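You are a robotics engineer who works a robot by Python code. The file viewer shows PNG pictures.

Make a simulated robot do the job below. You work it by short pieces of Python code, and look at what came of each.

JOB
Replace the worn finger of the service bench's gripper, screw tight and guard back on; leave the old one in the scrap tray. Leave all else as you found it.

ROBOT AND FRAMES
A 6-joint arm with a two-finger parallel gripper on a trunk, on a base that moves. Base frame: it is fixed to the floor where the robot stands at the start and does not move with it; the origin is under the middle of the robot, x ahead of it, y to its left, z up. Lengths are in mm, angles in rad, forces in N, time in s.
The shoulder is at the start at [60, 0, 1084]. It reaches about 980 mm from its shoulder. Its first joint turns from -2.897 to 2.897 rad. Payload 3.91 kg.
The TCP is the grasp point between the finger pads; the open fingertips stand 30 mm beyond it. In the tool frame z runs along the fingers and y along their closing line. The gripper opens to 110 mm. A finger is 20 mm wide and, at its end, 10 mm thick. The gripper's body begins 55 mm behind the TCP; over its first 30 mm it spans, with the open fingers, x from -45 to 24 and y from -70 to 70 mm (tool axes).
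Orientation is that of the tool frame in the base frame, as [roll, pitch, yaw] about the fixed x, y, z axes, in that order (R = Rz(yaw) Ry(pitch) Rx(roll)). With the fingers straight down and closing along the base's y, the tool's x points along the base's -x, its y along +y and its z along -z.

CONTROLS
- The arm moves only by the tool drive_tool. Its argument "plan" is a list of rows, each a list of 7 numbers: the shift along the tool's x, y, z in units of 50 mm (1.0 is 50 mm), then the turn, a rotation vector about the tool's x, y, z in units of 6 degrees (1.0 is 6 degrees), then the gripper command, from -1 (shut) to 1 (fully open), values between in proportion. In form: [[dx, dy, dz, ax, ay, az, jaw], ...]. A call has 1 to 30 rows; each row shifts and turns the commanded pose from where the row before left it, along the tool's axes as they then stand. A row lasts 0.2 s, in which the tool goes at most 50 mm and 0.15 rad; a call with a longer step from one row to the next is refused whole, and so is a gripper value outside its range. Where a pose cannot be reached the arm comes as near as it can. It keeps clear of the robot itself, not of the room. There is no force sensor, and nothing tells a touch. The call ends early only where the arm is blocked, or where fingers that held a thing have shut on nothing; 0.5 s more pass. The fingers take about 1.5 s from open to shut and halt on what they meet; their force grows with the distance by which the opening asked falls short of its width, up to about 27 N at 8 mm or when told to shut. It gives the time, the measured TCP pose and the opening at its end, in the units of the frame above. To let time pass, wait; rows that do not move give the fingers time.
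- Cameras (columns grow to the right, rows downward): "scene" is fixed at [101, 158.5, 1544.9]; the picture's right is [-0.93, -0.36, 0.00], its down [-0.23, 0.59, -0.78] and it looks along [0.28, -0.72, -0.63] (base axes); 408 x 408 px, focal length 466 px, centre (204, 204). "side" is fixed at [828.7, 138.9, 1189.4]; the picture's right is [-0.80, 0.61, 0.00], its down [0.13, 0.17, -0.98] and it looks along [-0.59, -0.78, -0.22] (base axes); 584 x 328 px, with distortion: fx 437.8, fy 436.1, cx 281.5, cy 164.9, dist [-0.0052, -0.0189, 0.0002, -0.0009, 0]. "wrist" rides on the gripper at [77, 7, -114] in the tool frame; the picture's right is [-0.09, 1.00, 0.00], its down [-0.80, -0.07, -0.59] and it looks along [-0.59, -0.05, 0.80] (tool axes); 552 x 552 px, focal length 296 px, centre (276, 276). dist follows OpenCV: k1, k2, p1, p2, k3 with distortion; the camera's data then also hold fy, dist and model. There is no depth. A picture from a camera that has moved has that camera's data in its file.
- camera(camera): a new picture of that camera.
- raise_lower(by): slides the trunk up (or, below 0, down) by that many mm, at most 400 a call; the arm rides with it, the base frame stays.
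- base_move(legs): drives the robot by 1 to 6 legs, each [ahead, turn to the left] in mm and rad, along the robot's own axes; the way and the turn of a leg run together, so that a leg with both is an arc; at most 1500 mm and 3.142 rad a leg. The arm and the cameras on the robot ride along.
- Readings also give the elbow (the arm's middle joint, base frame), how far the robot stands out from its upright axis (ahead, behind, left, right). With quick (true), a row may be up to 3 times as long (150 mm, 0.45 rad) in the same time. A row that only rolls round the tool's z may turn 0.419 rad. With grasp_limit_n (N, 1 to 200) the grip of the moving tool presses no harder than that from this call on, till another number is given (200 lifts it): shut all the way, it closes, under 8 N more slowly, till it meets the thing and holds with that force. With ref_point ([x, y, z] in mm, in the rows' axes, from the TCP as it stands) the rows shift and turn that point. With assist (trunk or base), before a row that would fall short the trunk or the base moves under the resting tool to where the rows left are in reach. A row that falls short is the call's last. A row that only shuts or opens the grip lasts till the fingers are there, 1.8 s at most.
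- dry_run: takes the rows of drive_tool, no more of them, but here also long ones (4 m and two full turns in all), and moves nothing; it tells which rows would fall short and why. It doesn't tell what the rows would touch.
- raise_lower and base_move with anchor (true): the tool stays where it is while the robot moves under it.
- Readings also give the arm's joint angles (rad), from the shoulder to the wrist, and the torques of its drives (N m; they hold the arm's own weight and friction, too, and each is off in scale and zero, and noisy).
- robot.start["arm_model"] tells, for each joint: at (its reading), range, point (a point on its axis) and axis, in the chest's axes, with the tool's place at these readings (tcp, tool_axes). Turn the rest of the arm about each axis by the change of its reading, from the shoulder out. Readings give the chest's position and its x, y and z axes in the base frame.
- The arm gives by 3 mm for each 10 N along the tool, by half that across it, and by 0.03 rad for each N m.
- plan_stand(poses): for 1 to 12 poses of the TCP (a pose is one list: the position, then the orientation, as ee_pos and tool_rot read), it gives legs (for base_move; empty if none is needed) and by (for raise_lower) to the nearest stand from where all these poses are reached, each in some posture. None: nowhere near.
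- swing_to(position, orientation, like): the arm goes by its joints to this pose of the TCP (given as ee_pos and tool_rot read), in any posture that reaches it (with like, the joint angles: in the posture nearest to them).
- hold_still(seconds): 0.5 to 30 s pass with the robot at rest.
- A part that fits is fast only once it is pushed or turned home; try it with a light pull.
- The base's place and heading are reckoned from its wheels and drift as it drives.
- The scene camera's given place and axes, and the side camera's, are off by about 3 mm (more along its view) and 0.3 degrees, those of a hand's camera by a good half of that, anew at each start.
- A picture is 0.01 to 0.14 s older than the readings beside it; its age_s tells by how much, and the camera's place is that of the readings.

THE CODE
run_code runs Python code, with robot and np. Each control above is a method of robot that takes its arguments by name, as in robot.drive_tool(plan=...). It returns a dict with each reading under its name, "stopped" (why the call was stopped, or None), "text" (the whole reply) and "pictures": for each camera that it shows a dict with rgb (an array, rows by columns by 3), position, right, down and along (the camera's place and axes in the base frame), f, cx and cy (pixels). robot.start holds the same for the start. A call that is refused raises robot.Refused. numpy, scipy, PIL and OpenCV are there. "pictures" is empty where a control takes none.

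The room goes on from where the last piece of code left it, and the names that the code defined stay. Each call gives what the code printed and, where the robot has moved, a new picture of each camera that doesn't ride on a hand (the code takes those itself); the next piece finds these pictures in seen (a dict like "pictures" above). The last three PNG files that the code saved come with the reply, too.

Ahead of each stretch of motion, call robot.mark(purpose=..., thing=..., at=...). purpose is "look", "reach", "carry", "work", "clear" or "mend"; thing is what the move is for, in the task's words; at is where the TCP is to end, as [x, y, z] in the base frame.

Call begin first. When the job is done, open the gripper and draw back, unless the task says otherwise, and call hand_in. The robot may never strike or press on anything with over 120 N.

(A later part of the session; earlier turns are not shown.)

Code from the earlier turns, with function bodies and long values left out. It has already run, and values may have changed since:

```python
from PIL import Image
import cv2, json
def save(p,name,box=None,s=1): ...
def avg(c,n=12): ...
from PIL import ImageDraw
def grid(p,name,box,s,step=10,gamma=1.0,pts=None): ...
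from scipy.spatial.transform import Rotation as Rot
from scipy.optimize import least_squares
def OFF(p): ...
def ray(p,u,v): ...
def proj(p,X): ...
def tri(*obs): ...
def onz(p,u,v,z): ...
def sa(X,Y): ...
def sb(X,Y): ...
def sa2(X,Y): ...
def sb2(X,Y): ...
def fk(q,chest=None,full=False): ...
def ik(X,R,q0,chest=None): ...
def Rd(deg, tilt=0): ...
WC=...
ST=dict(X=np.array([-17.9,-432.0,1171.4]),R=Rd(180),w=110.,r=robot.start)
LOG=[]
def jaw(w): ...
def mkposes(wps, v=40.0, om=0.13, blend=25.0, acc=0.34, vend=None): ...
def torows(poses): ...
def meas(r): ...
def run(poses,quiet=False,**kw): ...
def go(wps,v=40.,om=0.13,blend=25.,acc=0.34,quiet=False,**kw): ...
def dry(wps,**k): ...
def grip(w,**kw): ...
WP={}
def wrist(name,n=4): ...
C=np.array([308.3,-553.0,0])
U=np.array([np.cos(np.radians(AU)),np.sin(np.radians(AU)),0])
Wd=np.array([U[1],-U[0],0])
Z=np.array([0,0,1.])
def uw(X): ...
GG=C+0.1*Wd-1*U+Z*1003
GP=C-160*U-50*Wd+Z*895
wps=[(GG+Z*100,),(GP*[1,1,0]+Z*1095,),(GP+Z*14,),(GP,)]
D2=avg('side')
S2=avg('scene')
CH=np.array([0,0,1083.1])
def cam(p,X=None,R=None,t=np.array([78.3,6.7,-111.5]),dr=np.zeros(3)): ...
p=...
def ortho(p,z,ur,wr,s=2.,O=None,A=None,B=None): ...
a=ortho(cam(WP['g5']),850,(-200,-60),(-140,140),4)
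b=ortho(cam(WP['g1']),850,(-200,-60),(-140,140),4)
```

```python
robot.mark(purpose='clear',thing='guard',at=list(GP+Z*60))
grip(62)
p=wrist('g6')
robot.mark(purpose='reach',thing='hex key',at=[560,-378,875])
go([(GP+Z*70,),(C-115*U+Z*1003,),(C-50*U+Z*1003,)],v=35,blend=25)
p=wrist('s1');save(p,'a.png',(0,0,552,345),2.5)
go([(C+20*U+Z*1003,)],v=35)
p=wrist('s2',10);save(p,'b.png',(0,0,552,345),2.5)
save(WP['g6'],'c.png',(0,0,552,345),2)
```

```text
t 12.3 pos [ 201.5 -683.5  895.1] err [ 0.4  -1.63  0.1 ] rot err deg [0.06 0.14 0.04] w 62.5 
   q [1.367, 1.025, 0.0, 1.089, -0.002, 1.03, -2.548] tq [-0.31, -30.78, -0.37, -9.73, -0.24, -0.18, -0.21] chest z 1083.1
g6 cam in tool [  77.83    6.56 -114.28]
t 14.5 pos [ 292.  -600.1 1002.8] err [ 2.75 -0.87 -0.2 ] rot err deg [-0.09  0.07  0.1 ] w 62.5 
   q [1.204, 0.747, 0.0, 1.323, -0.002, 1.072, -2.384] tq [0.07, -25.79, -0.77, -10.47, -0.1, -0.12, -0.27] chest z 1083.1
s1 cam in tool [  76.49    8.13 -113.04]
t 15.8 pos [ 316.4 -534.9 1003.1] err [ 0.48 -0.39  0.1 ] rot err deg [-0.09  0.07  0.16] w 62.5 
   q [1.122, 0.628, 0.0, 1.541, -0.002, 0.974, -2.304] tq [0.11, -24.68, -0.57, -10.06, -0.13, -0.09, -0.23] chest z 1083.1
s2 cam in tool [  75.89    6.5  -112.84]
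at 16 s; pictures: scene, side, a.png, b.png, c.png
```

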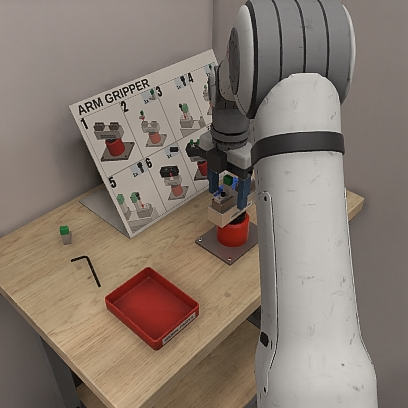

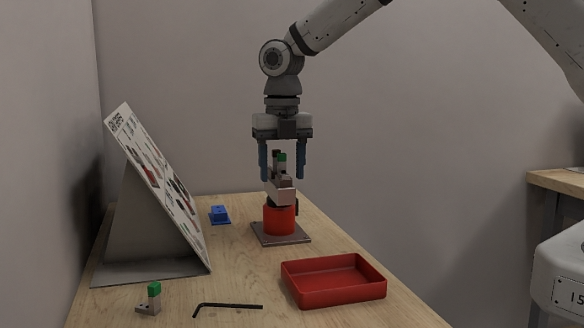

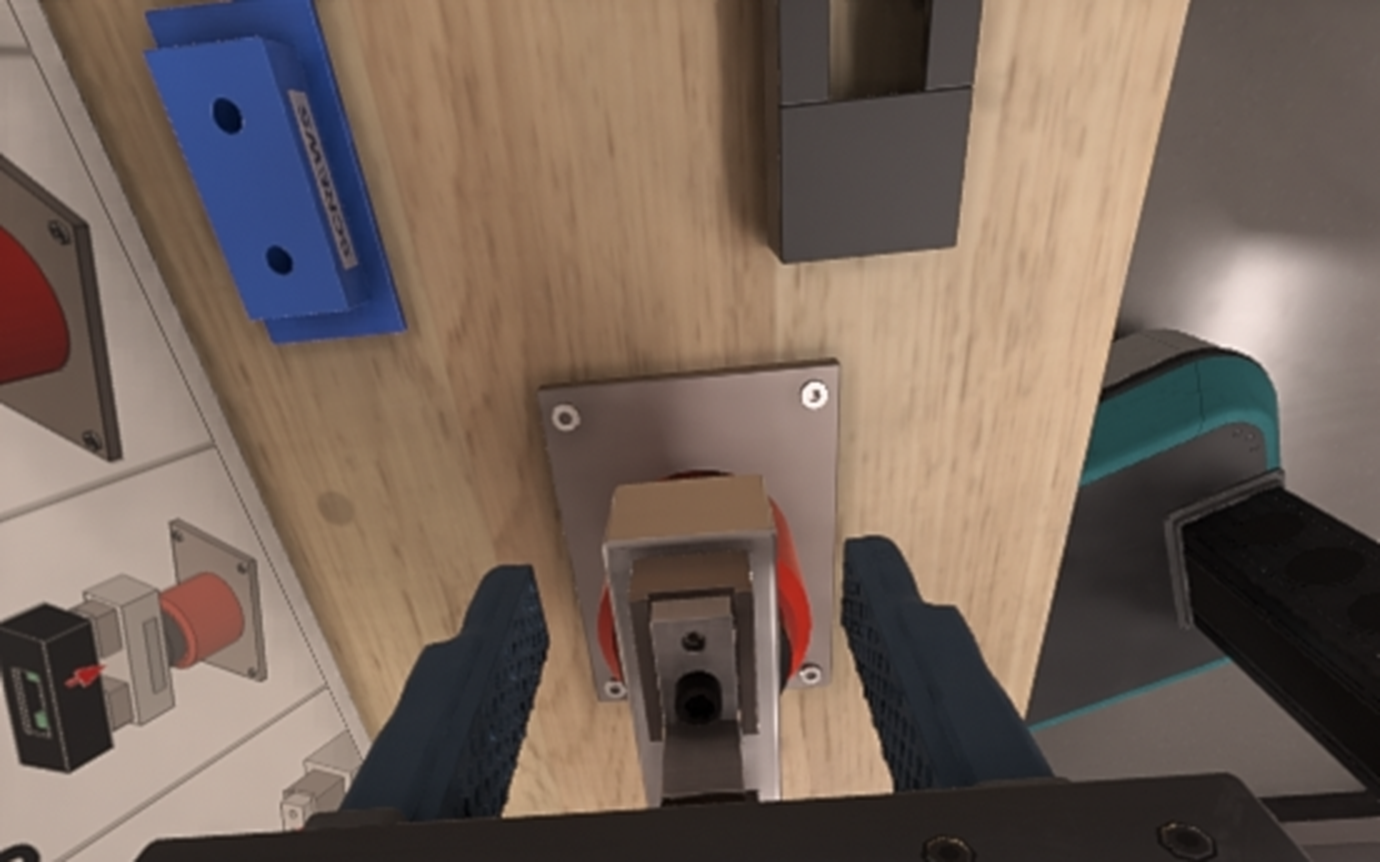

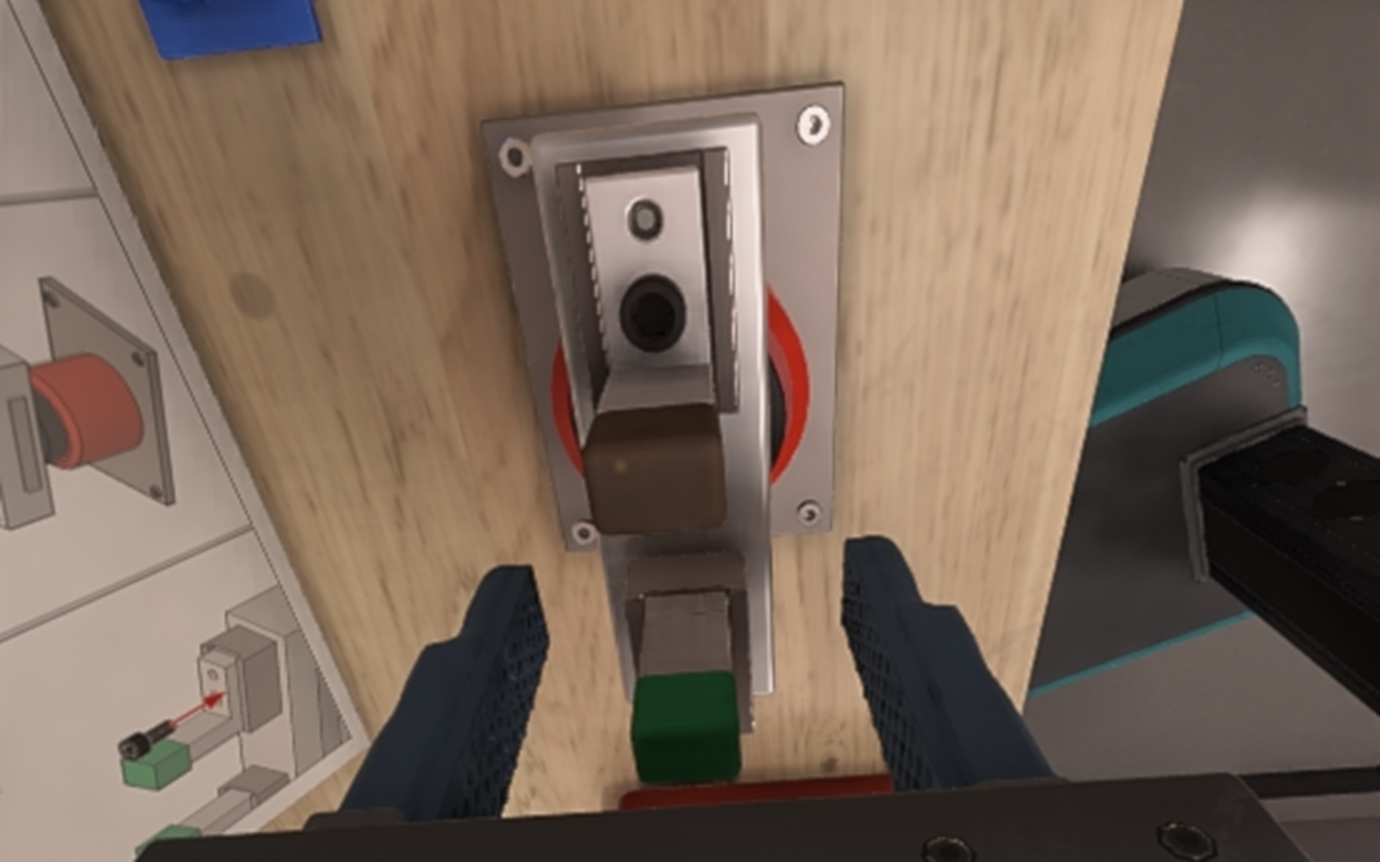

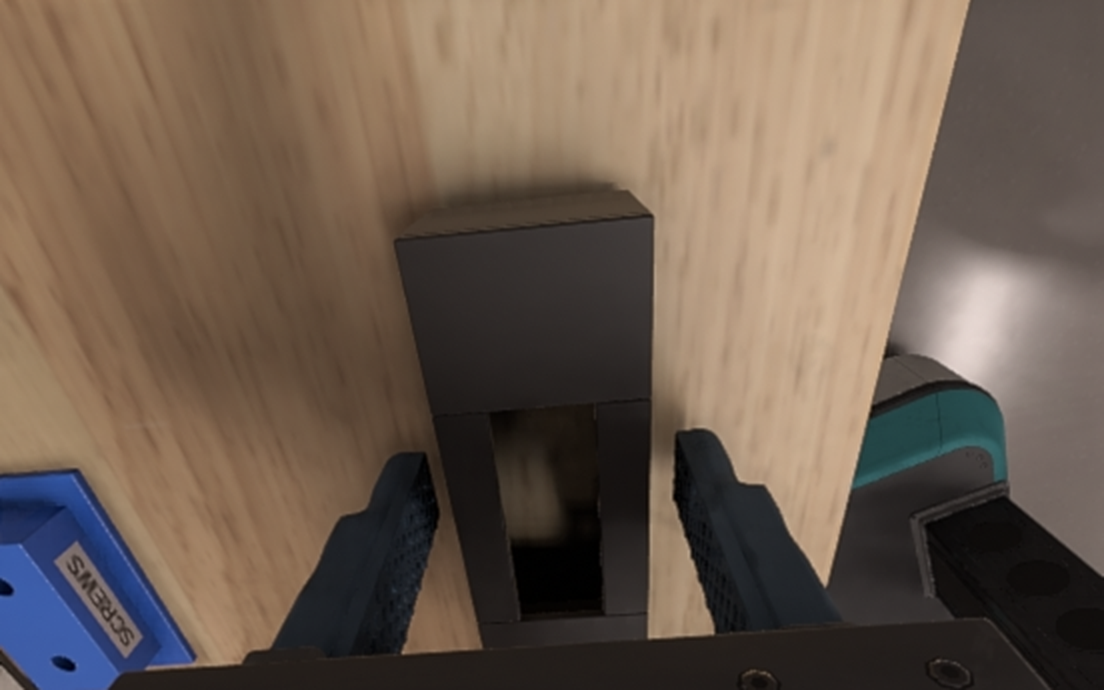

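```python
def avgf(c,n=16):
    acc=0
    for i in range(n): acc=acc+robot.camera(camera=c)['pictures'][c]['rgb'].astype(np.float32)
    return acc/n
WP['s2']['rgb']=avgf('wrist',30)
def gam(a,g=0.5,hi=255.): return (255*np.clip(np.asarray(a,float)/hi,0,1)**g).astype(np.uint8)
def ogrid(p,name,z,ur,wr,s,g=0.5,hi=255.,step=5,**k):
    a=gam(ortho(p,z,ur,wr,s,**k),g,hi);im=Image.fromarray(a);d=ImageDraw.Draw(im)
    for u in range(int(np.ceil(ur[0]/step)*step),int(ur[1]),step):
        d.text((2,(u-ur[0])*s-4),str(u),fill=(255,255,0))
        for w in range(int(np.ceil(wr[0]/step)*step),int(wr[1]),step):
            X,Y=(w-wr[0])*s,(u-ur[0])*s;d.ellipse([X-1,Y-1,X+1,Y+1],fill=(0,255,255))
    for w in range(int(np.ceil(wr[0]/step)*step),int(wr[1]),step): d.text(((w-wr[0])*s-3,2),str(w),fill=(255,255,0))
    if name: im.save(name)
    return np.array(im)
a=ogrid(cam(WP['s2']),None,992,(-60,-20),(-15,15),22);b=ogrid(cam(WP['s1']),None,992,(-60,-20),(-15,15),22)
save(np.hstack([a,b]),'a.png')
ogrid(cam(WP['s2']),'b.png',992,(-44,-26),(-9,9),50,g=0.7,hi=70,step=1)
a=ogrid(cam(WP['s2']),None,986,(-65,-15),(-20,20),17,g=.8);b=ogrid(cam(WP['s1']),None,986,(-65,-15),(-20,20),17,g=.6)
save(np.hstack([a,b]),'c.png')
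```

```text
at 16 s; pictures: a.png, b.png, c.png
```

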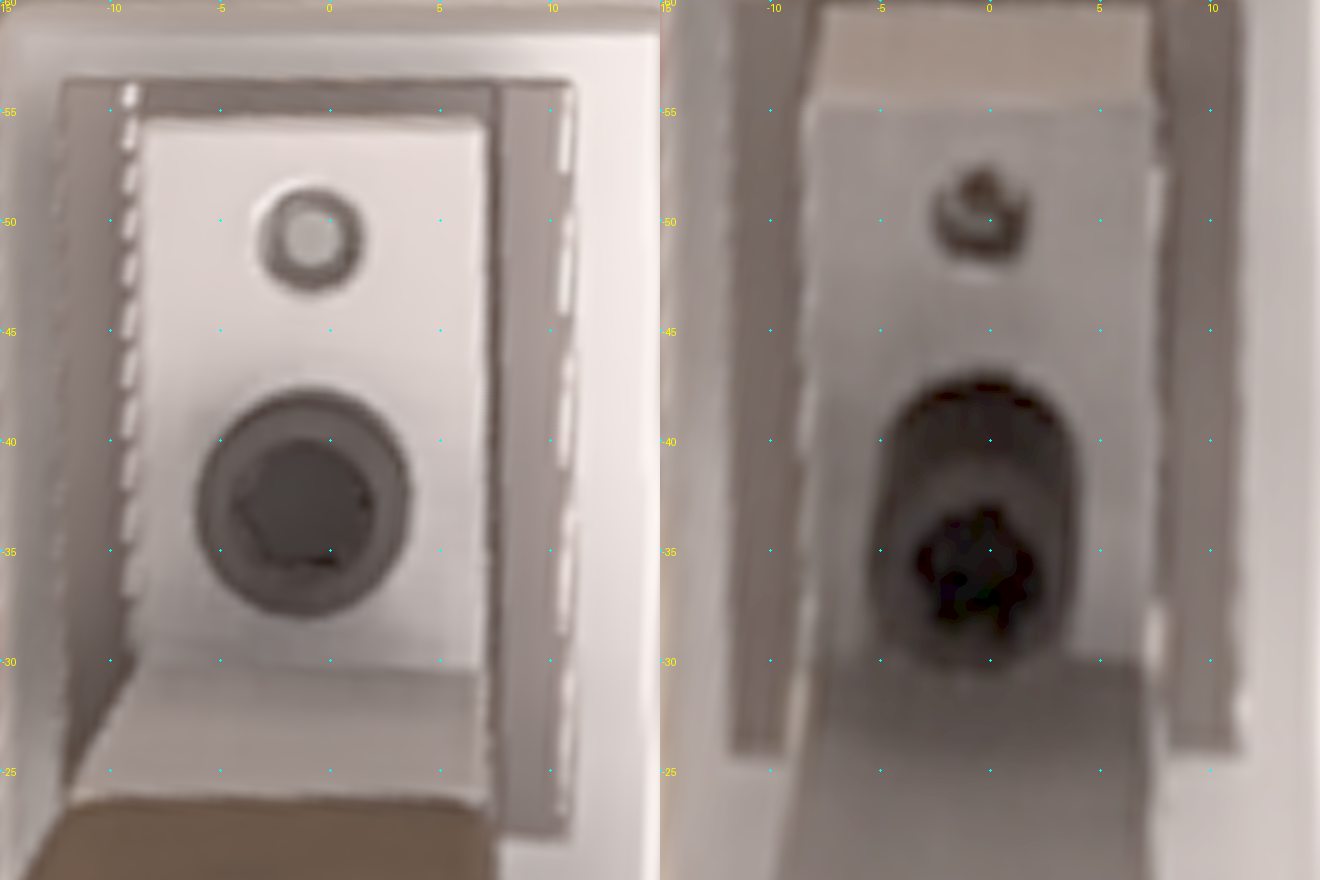

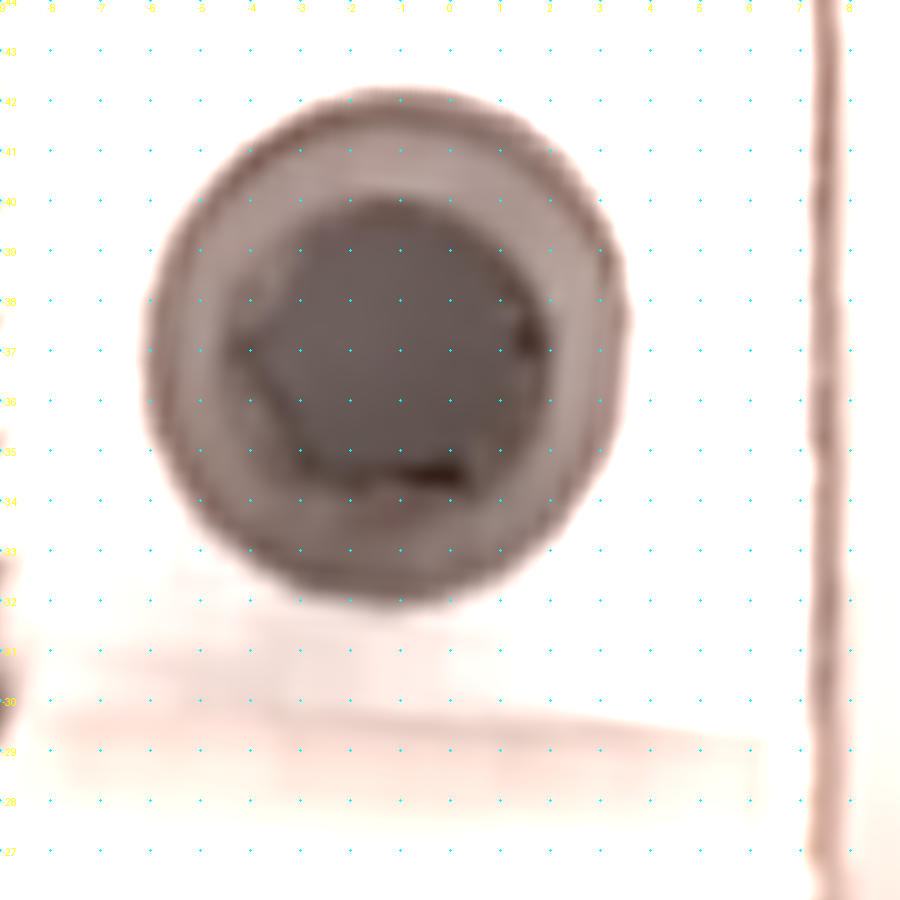

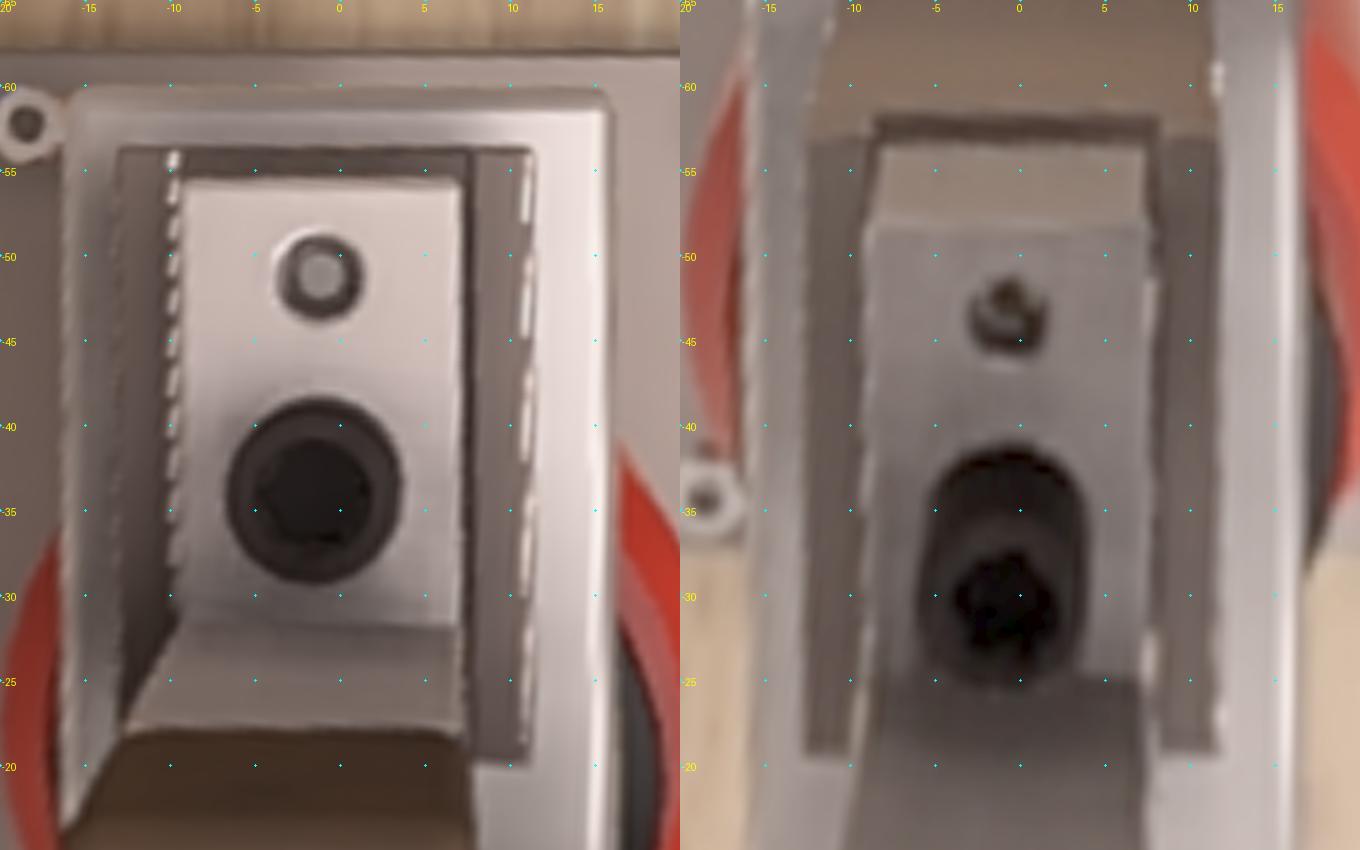

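```python
KC=np.array([572.5,-390.4,852.5]);KE=np.array([504.6,-329.5,852.5]);ka=(KE-KC)/np.linalg.norm(KE-KC);AK=np.degrees(np.arctan2(ka[1],ka[0]));print(AK)
SC=C-37.5*U+1.0*Wd+Z*996
for th in [0,20,25,30,35]:
    R=Rd(AK,th);G=KC+25*ka;G[2]=850;X=G-R@np.array([-10,0,30])
    print(th,'pick',X,*ik(X,R,[.6,1,0,1,0,1.4,0],CH))
    for h in [7.6,-52.4]:
        R2=Rd(h+180,th-90);X2=SC+Z*66-R2@np.array([-9,0,28])
        print('    ins',h,X2,*ik(X2,R2,[1.4,.6,0,1.4,-.5,1,0],CH))
```

```text
138.11084065349078
0 pick [ 546.44 -367.03  880.  ] [0.65 0.84 0.   1.53 0.   0.78 0.08] 1.643617078484379e-13
    ins 7.6 [ 267.18 -591.75 1053.  ] [ 1.56  0.91  0.    1.48  1.48  1.66 -2.4 ] 6.80562159428256e-14
    ins -52.4 [ 277.85 -565.87 1053.  ] [ 1.34  0.6   0.    2.21 -0.45 -1.27  0.14] 2.55920359522453e-13
20 pick [ 554.53 -374.28  881.61] [0.66 1.04 0.   1.14 0.03 1.31 0.06] 1.1904025071681406e-13
    ins 7.6 [ 265.8  -591.94 1063.12] [ 1.55  0.78  0.    1.48  1.23  1.43 -2.26] 4.20879963275234e-13
    ins -52.4 [ 277.   -564.77 1063.12] [ 1.33  0.43  0.    2.17 -0.6  -0.75  0.31] 2.6058254505472034e-13
25 pick [ 556.58 -376.12  881.42] [0.66 1.1  0.   1.02 0.03 1.45 0.06] 1.4612393985239931e-12
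    ins 7.6 [ 266.01 -591.91 1065.68] [ 1.54  0.75  0.    1.48  1.16  1.38 -2.21] 1.3598084018381301e-13
    ins -52.4 [ 277.13 -564.93 1065.68] [ 1.33  0.4   0.    2.14 -0.68 -0.62  0.4 ] 3.648254804618515e-13
30 pick [ 558.61 -377.94  880.98] [0.66 1.18 0.   0.89 0.04 1.6  0.06] 2.4042264355785965e-13
    ins 7.6 [ 266.44 -591.85 1068.21] [ 1.52  0.73  0.    1.47  1.09  1.33 -2.16] 4.1177880613569116e-13
    ins -52.4 [ 277.39 -565.27 1068.21] [ 1.32  0.38  0.    2.11 -0.81 -0.49  0.53] 1.1646311892785423e-13
35 pick [ 560.6  -379.73  880.31] [0.66 1.27 0.   0.73 0.04 1.75 0.06] 2.5581585205484214e-13
    ins 7.6 [ 267.08 -591.77 1070.69] [ 1.5   0.7   0.    1.46  1.02  1.29 -2.11] 2.569257295099579e-13
    ins -52.4 [ 277.79 -565.79 1070.69] [ 1.31  0.36  0.    2.07 -1.01 -0.38  0.74] 3.26462378492672e-13
at 16 s; pictures: none, as the robot has not moved
```

```python
TH=25.
RK=Rd(AK,TH);G=KC+22*ka;G[2]=850;XK=G-RK@np.array([-10,0,30])
wps=[(C+65*U+Z*1062,),(XK+Z*75-15*ka,RK,24),(XK+Z*40,)]
dry(wps,v=45,om=.145,blend=35)
robot.mark(purpose='reach',thing='hex key',at=list(XK))
go(wps,v=45,om=.145,blend=35)
p=wrist('k1',10);save(p,'a.png',(0,0,552,345),2.5)
```

```text
18 rows every row is in reach
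t 19.9 pos [ 560.  -377.9  920.4] err [ 1.19  0.22 -1.02] rot err deg [-0.07  0.2  -0.06] w 24.5 
   q [0.658, 1.063, 0.0, 0.993, 0.03, 1.522, 0.068] tq [-0.07, -31.74, -1.16, -9.04, -0.19, 0.24, -0.24] chest z 1083.1
k1 cam in tool [  77.85    5.62 -114.07]
at 20 s; pictures: scene, side, a.png
```

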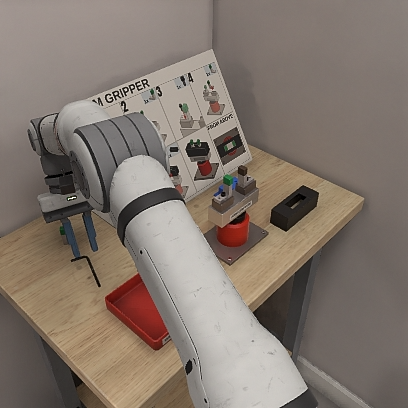

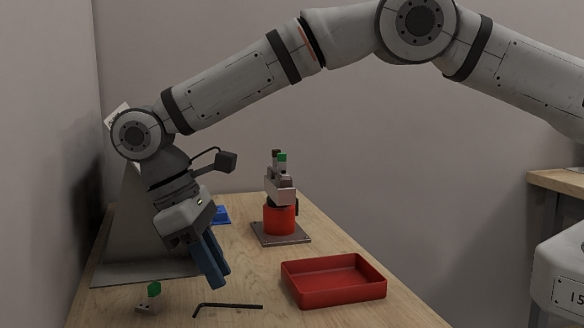

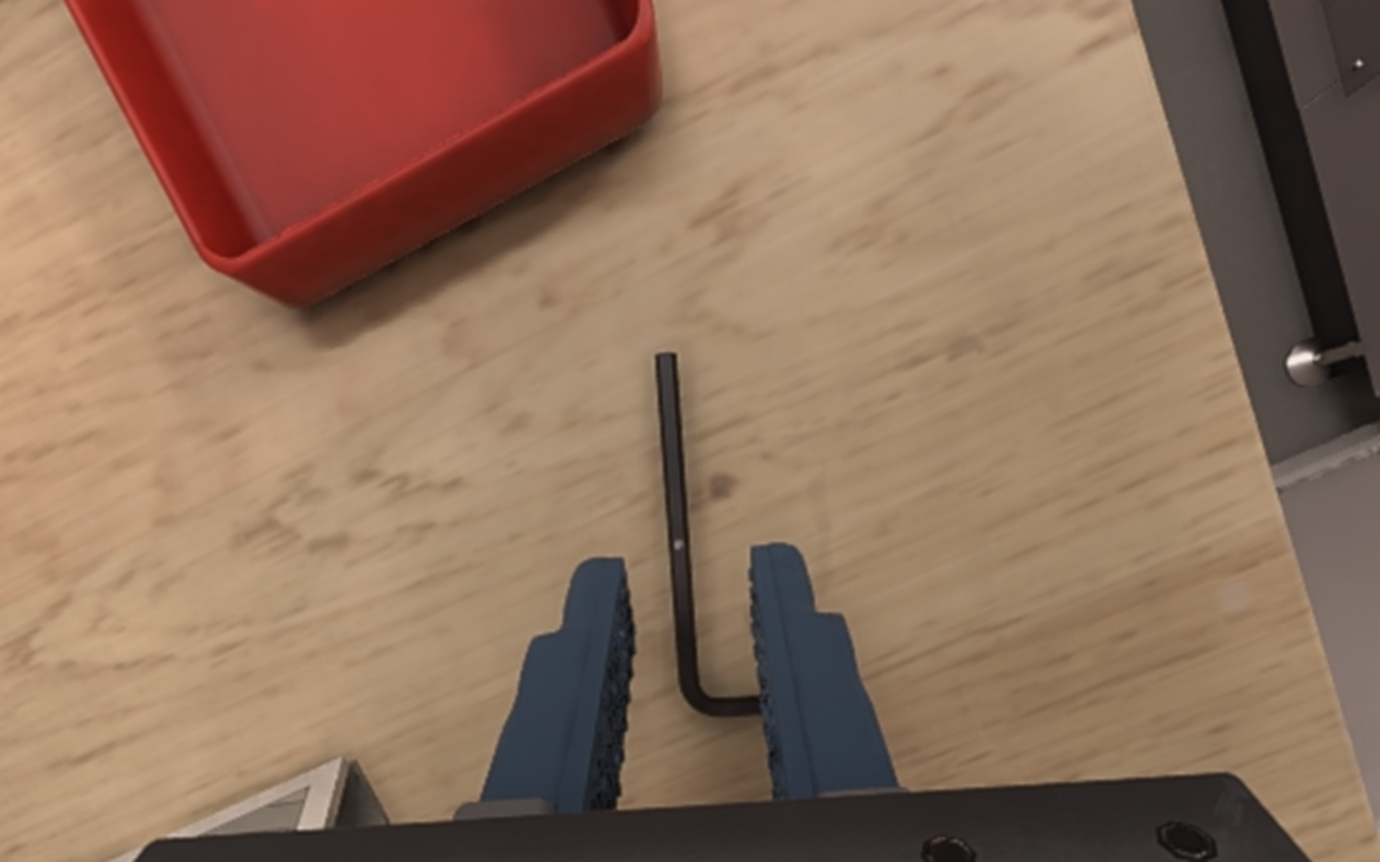

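```python
def best(p):
    # mean of the independent pose readings
    X1,R1=fk(p['q'],CH);X2,R2=p['meas']
    R3=np.c_[p['right'],p['down'],p['along']]@np.c_[WC['right'],WC['down'],WC['along']].T
    R=Rot.from_matrix([R1,R2,R3]).mean().as_matrix()
    X3=p['position']-R@np.array([77,7,-114.])
    return (X1+X2+X3)/3,R
def bcam(p): return cam(p,*best(p))
for n,p in WP.items():
    X,R=best(p);print(n,X-p['cmd'][0],np.degrees(Rot.from_matrix(R@p['cmd'][1].T).as_rotvec()))
kb=np.array([ka[1],-ka[0],0])
ogrid(bcam(WP['k1']),'a.png',852.5,(-100,10),(-20,30),11,g=0.6,O=KC*[1,1,0],A=-ka,B=kb)
D3=avg('side');S3=avg('scene')
X,R=best(WP['k1'])
pts=[X+R@np.array([x,y,z]) for x in(-10,10) for y in(-14,14) for z in (30,)]
grid(D3,'b.png',(185,255,270,325),12,gamma=0.7,pts=proj(D3,pts))
grid(WP['k1'],'c.png',(220,200,340,300),9,gamma=0.7,pts=proj(bcam(WP['k1']),pts))
```

```text
g1 [0.87 0.13 0.8 ] [0.03 0.01 0.11]
g2 [ 1.05 -1.23  0.31] [-0.08 -0.01  0.13]
g3 [-0.37 -0.24  0.79] [-0.02  0.1   0.15]
g4 [ 0.3  -0.09  0.98] [0.01 0.1  0.17]
g5 [ 0.1  -1.88  0.18] [-0.03  0.06  0.15]
g6 [ 0.2  -1.79  0.06] [0.01 0.07 0.15]
s1 [ 1.83 -0.49 -0.75] [-0.09  0.08  0.11]
s2 [ 0.87  0.23 -0.45] [-0.08  0.1   0.19]
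k1 [ 0.52 -0.04 -1.06] [-0.05  0.15 -0.06]
at 20 s; pictures: a.png, b.png, c.png
```

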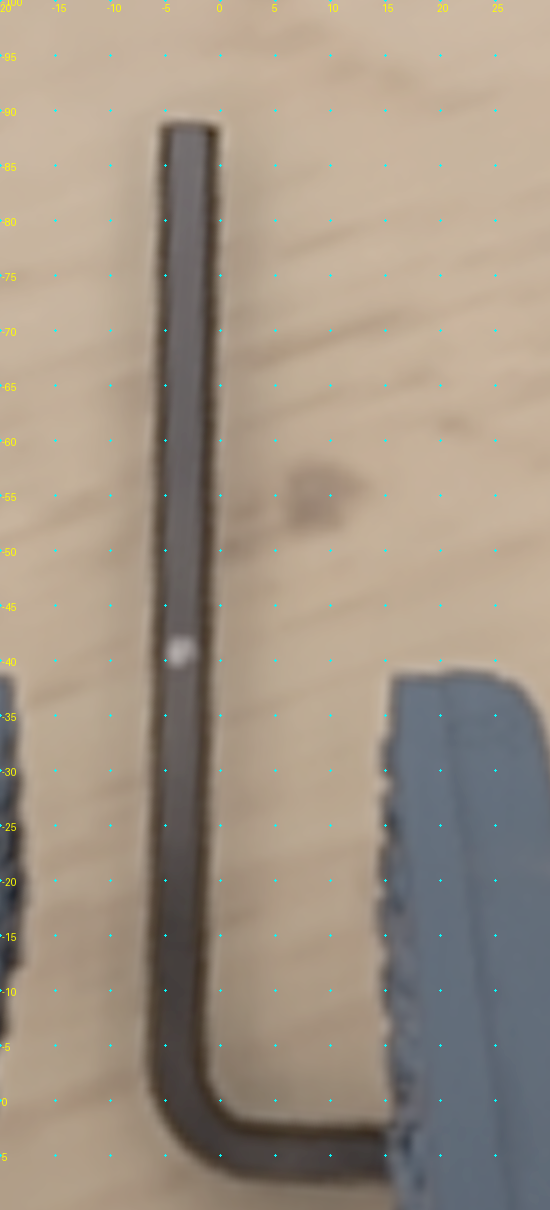

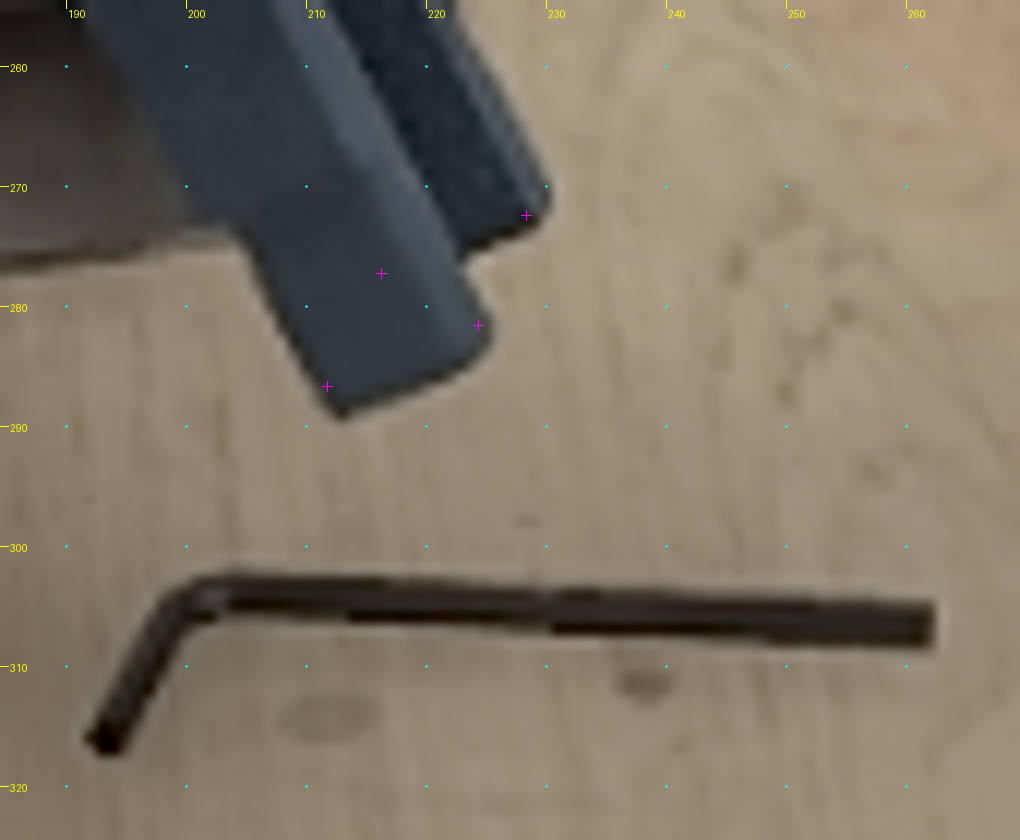

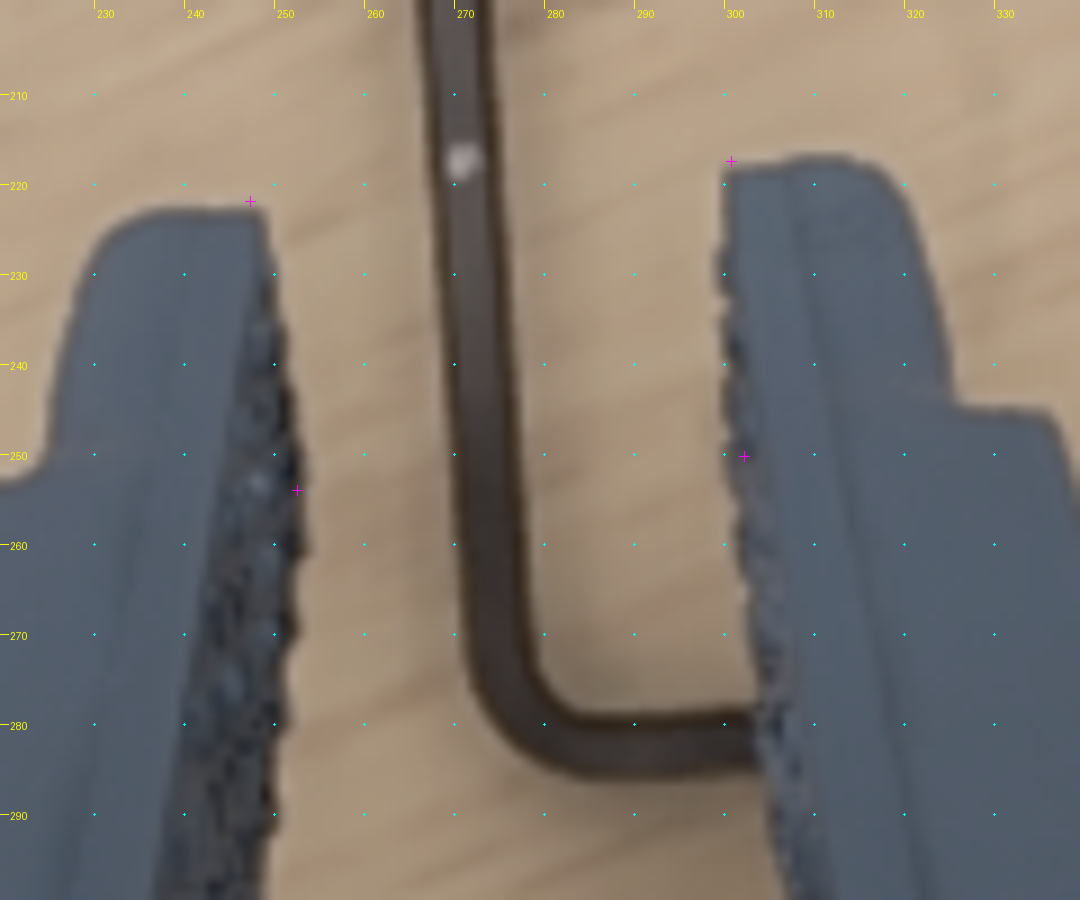

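```python
AK2=AK-0.75;RK=Rd(AK2,TH)
KTIP=KC+89*ka-2.8*kb;KCOR=KC-4.7*ka-4.0*kb;ka2=(KTIP-KCOR)/np.linalg.norm(KTIP-KCOR);kb2=np.array([ka2[1],-ka2[0],0])
G=KTIP-59*ka2;G[2]=850;XK=G-RK@np.array([-10,0,30])-np.array([.5,0,0])
robot.mark(purpose='reach',thing='hex key',at=list(XK))
go([(XK+Z*6,RK,17)],v=20)
p=wrist('k2',10);save(p,'a.png',(0,0,552,345),2.5)
X,R=best(p);print(X-ST['X'])
a=ogrid(bcam(WP['k1']),None,850,(-120,10),(-60,60),5,g=1,O=KCOR*[1,1,0],A=-ka2,B=kb2,step=10);b=ogrid(bcam(WP['k2']),None,850,(-120,10),(-60,60),5,g=1,O=KCOR*[1,1,0],A=-ka2,B=kb2,step=10)
save(np.hstack([a,b]),'b.png')
D4=avg('side')
pts=[X+R@np.array([x,y,z]) for x in(-10,10) for y in(10,18) for z in (30,)]
grid(D4,'c.png',(185,275,270,325),12,gamma=0.7,pts=proj(D4,pts))
```

```text
t 21.1 pos [ 549.8 -376.8  887.2] err [-0.15 -1.34 -0.22] rot err deg [0.   0.13 0.13] w 18.5 
   q [0.665, 1.082, 0.0, 1.047, 0.031, 1.447, 0.068] tq [-0.33, -30.54, -0.79, -8.96, -0.14, 0.32, -0.14] chest z 1083.1
k2 cam in tool [  75.6     8.81 -114.45]
[ 0.92 -1.26 -0.05]
at 21 s; pictures: scene, side, a.png, b.png, c.png
```

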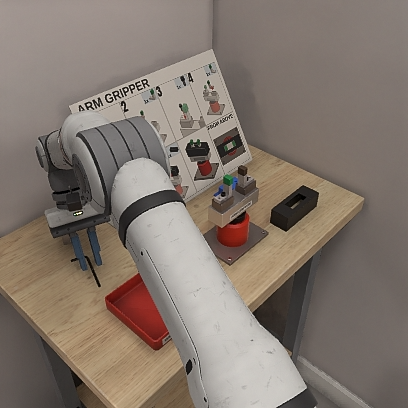

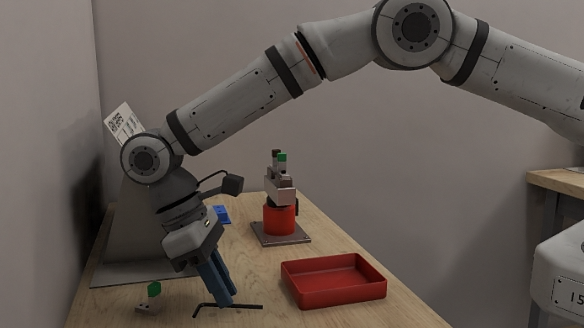

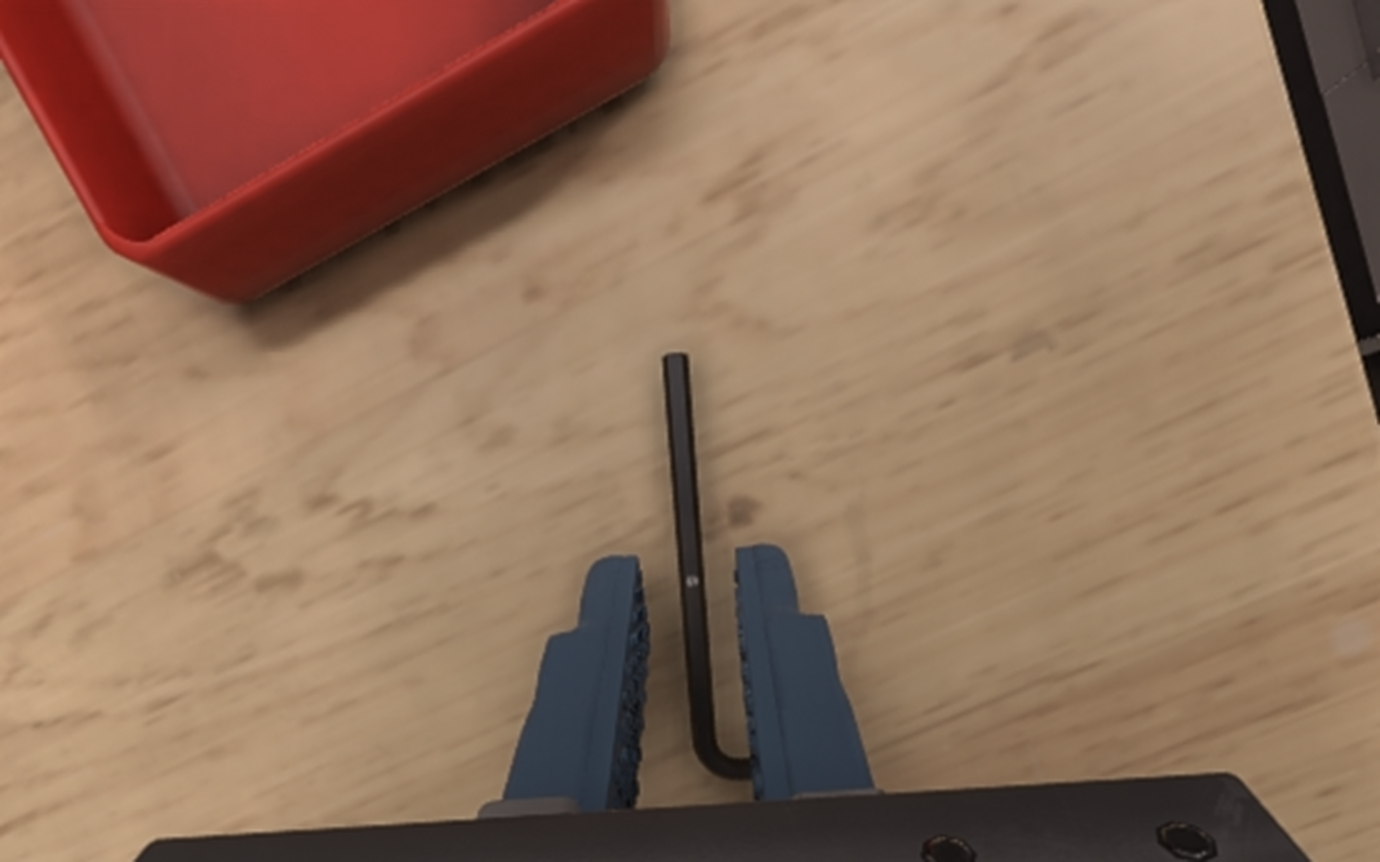

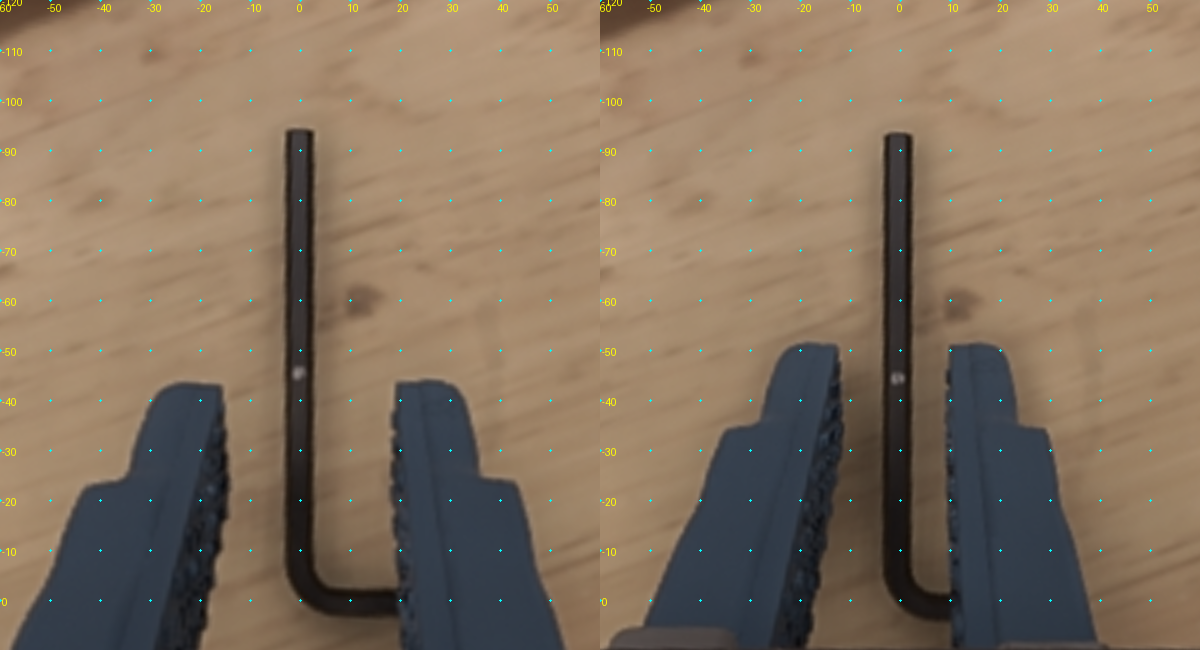

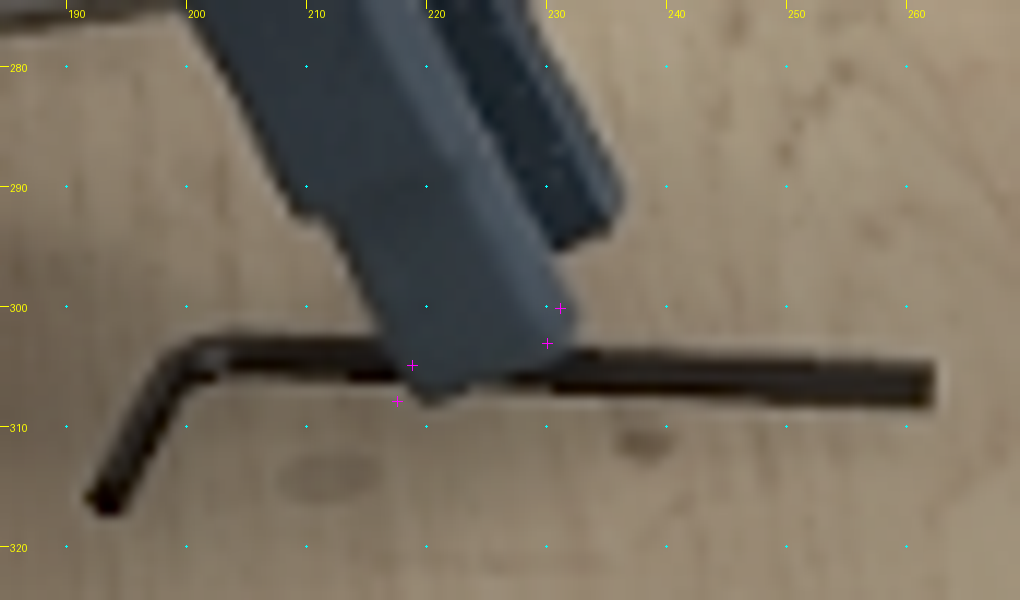

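```python
def woodmask(rgb):
    a=cv2.GaussianBlur(np.asarray(rgb,np.float32),(0,0),1.5);r,g,b=a[...,0],a[...,1],a[...,2]
    m=(r>95)&(g/(r+1)>.72)&(g/(r+1)<.9)&(b/(r+1)>.5)&(b/(r+1)<.76)
    m[305:]=0
    return cv2.erode(m.astype(np.uint8),np.ones((5,5),np.uint8))
def hp(rgb):
    g=np.log(np.asarray(rgb,np.float32).mean(2)+5);return cv2.GaussianBlur(g,(0,0),.7)-cv2.GaussianBlur(g,(0,0),3)
def backz(c,uv,z):
    uv=np.atleast_2d(uv);d=np.outer((uv[:,0]+.5-c['cx'])/c['f'],c['right'])+np.outer((uv[:,1]+.5-c['cy'])/c['f'],c['down'])+c['along']
    return c['position']+d*((z-c['position'][2])/d[:,2])[:,None]
def tmatch(ca,cb,z=850,hw=14,sr=8,step=14,thr=.75):
    vv,uu=np.mgrid[0:552,0:552];Xw=backz(ca,np.c_[uu.ravel(),vv.ravel()],z)
    q=proj(cb,Xw);q[(Xw-cb['position'])@cb['along']<10]=-99;q[(Xw-ca['position'])@ca['along']<10]=-99
    q=q.reshape(552,552,2).astype(np.float32)
    B=hp(cv2.remap(np.asarray(cb['rgb'],np.float32),q[...,0],q[...,1],cv2.INTER_CUBIC).clip(0));A=hp(ca['rgb'])
    m=woodmask(ca['rgb'])&cv2.remap(woodmask(cb['rgb']),q[...,0],q[...,1],cv2.INTER_NEAREST)
    m=cv2.erode(m,np.ones((7,7),np.uint8));out=[]
    for v in range(hw+sr,305,step):
        for u in range(hw+sr,552-hw-sr,step):
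            if not m[v-hw:v+hw+1,u-hw:u+hw+1].all():continue
            c=cv2.matchTemplate(B[v-hw-sr:v+hw+sr+1,u-hw-sr:u+hw+sr+1],A[v-hw:v+hw+1,u-hw:u+hw+1],cv2.TM_CCOEFF_NORMED)
            j,i=np.unravel_index(c.argmax(),c.shape)
            if c[j,i]<thr or min(i,j)<1 or max(i,j)>2*sr-1:continue
            g=np.array([c[j,i+1]-c[j,i-1],c[j+1,i]-c[j-1,i]])/2;xy=(c[j+1,i+1]+c[j-1,i-1]-c[j+1,i-1]-c[j-1,i+1])/4
            Hs=np.array([[c[j,i+1]+c[j,i-1]-2*c[j,i],xy],[xy,c[j+1,i]+c[j-1,i]-2*c[j,i]]])
            if np.linalg.eigvalsh(Hs).max()>-.02:continue
            d=-np.linalg.solve(Hs,g)
            if np.abs(d).max()>1:continue
            out.append([u,v,*proj(cb,backz(ca,[u+i-sr+d[0],v+j-sr+d[1]],z))[0]])
    return np.array(out).reshape(-1,4)
def locate(p,refs):
    # tool pose of picture p from the bench's grain, against pictures with known poses
    X0,R0_=best(p);c0=cam(p,X0,R0_);Xs=[];uv=[]
    for ca in refs:
        m=tmatch(ca,c0)
        if len(m):Xs.append(backz(ca,m[:,:2],850));uv.append(m[:,2:])
    Xs=np.vstack(Xs);uv=np.vstack(uv)
    mk=lambda z:(X0+z[:3],Rot.from_rotvec(np.radians(z[3:])).as_matrix()@R0_)
    s=least_squares(lambda z:np.r_[(proj(cam(p,*mk(z)),Xs)-uv).ravel()/.3,z[:3]/.6,z[3:]/.06],np.zeros(6),loss='soft_l1')
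    print('n',len(uv),'res px',np.median(np.abs(s.fun[:-6]))*.3,'d',s.x);return mk(s.x)
X2,R2=locate(WP['k2'],[bcam(WP['k1'])]);print(X2)
robot.mark(purpose='reach',thing='hex key',at=list(XK))
go([(XK-Z*0.3,)],v=4)
p=wrist('k3',6);X3,R3=locate(p,[cam(WP['k2'],X2,R2)]);print(X3,X3-X2)
```

```text
n 295 res px 0.09277920215282622 d [-0.32  0.81  0.14  0.08 -0.06  0.09]
[ 550.55 -375.92  887.5 ]
t 22.4 pos [ 550.9 -375.2  881.7] err [0.95 0.26 0.58] rot err deg [-0.07 -0.04  0.22] w 18.5 
   q [0.665, 1.089, 0.0, 1.052, 0.031, 1.436, 0.066] tq [0.24, -30.34, -0.95, -8.9, -0.22, 0.45, -0.2] chest z 1083.1
k3 cam in tool [  76.7     4.64 -114.33]
n 405 res px 0.09194280119562849 d [-0.14  0.86 -1.1   0.12  0.08 -0.  ]
[ 549.9  -375.32  880.53] [-0.65  0.6  -6.97]
at 22 s; pictures: scene, side
```

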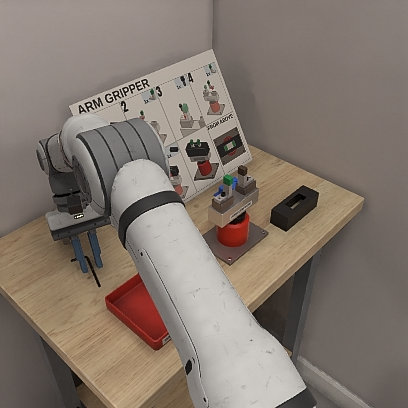

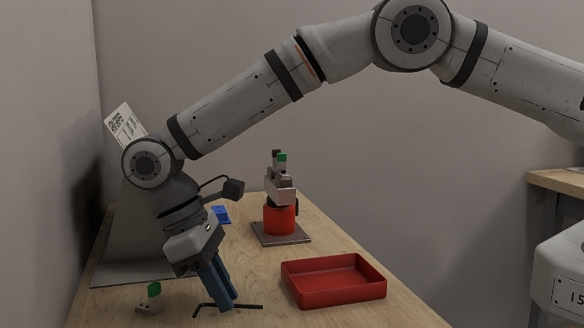

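```python
D5=avg('side');S5=avg('scene')
pts=[X3+R3@np.array([x,y,z]) for x in(-10,10) for y in(10,18) for z in (30,)]
grid(D5,'a.png',(205,290,250,320),24,gamma=0.8,pts=proj(D5,pts),step=5)
pts=[X3+R3@np.array([x,y,z]) for x in(-10,10) for y in(-10.5,10.5) for z in (30,)]
grid(S5,'b.png',(70,245,115,290),20,gamma=0.8,pts=proj(S5,pts),step=5)
grid(WP['k3'],'c.png',(210,130,350,330),5,gamma=0.7)
```

```text
at 22 s; pictures: a.png, b.png, c.png
```

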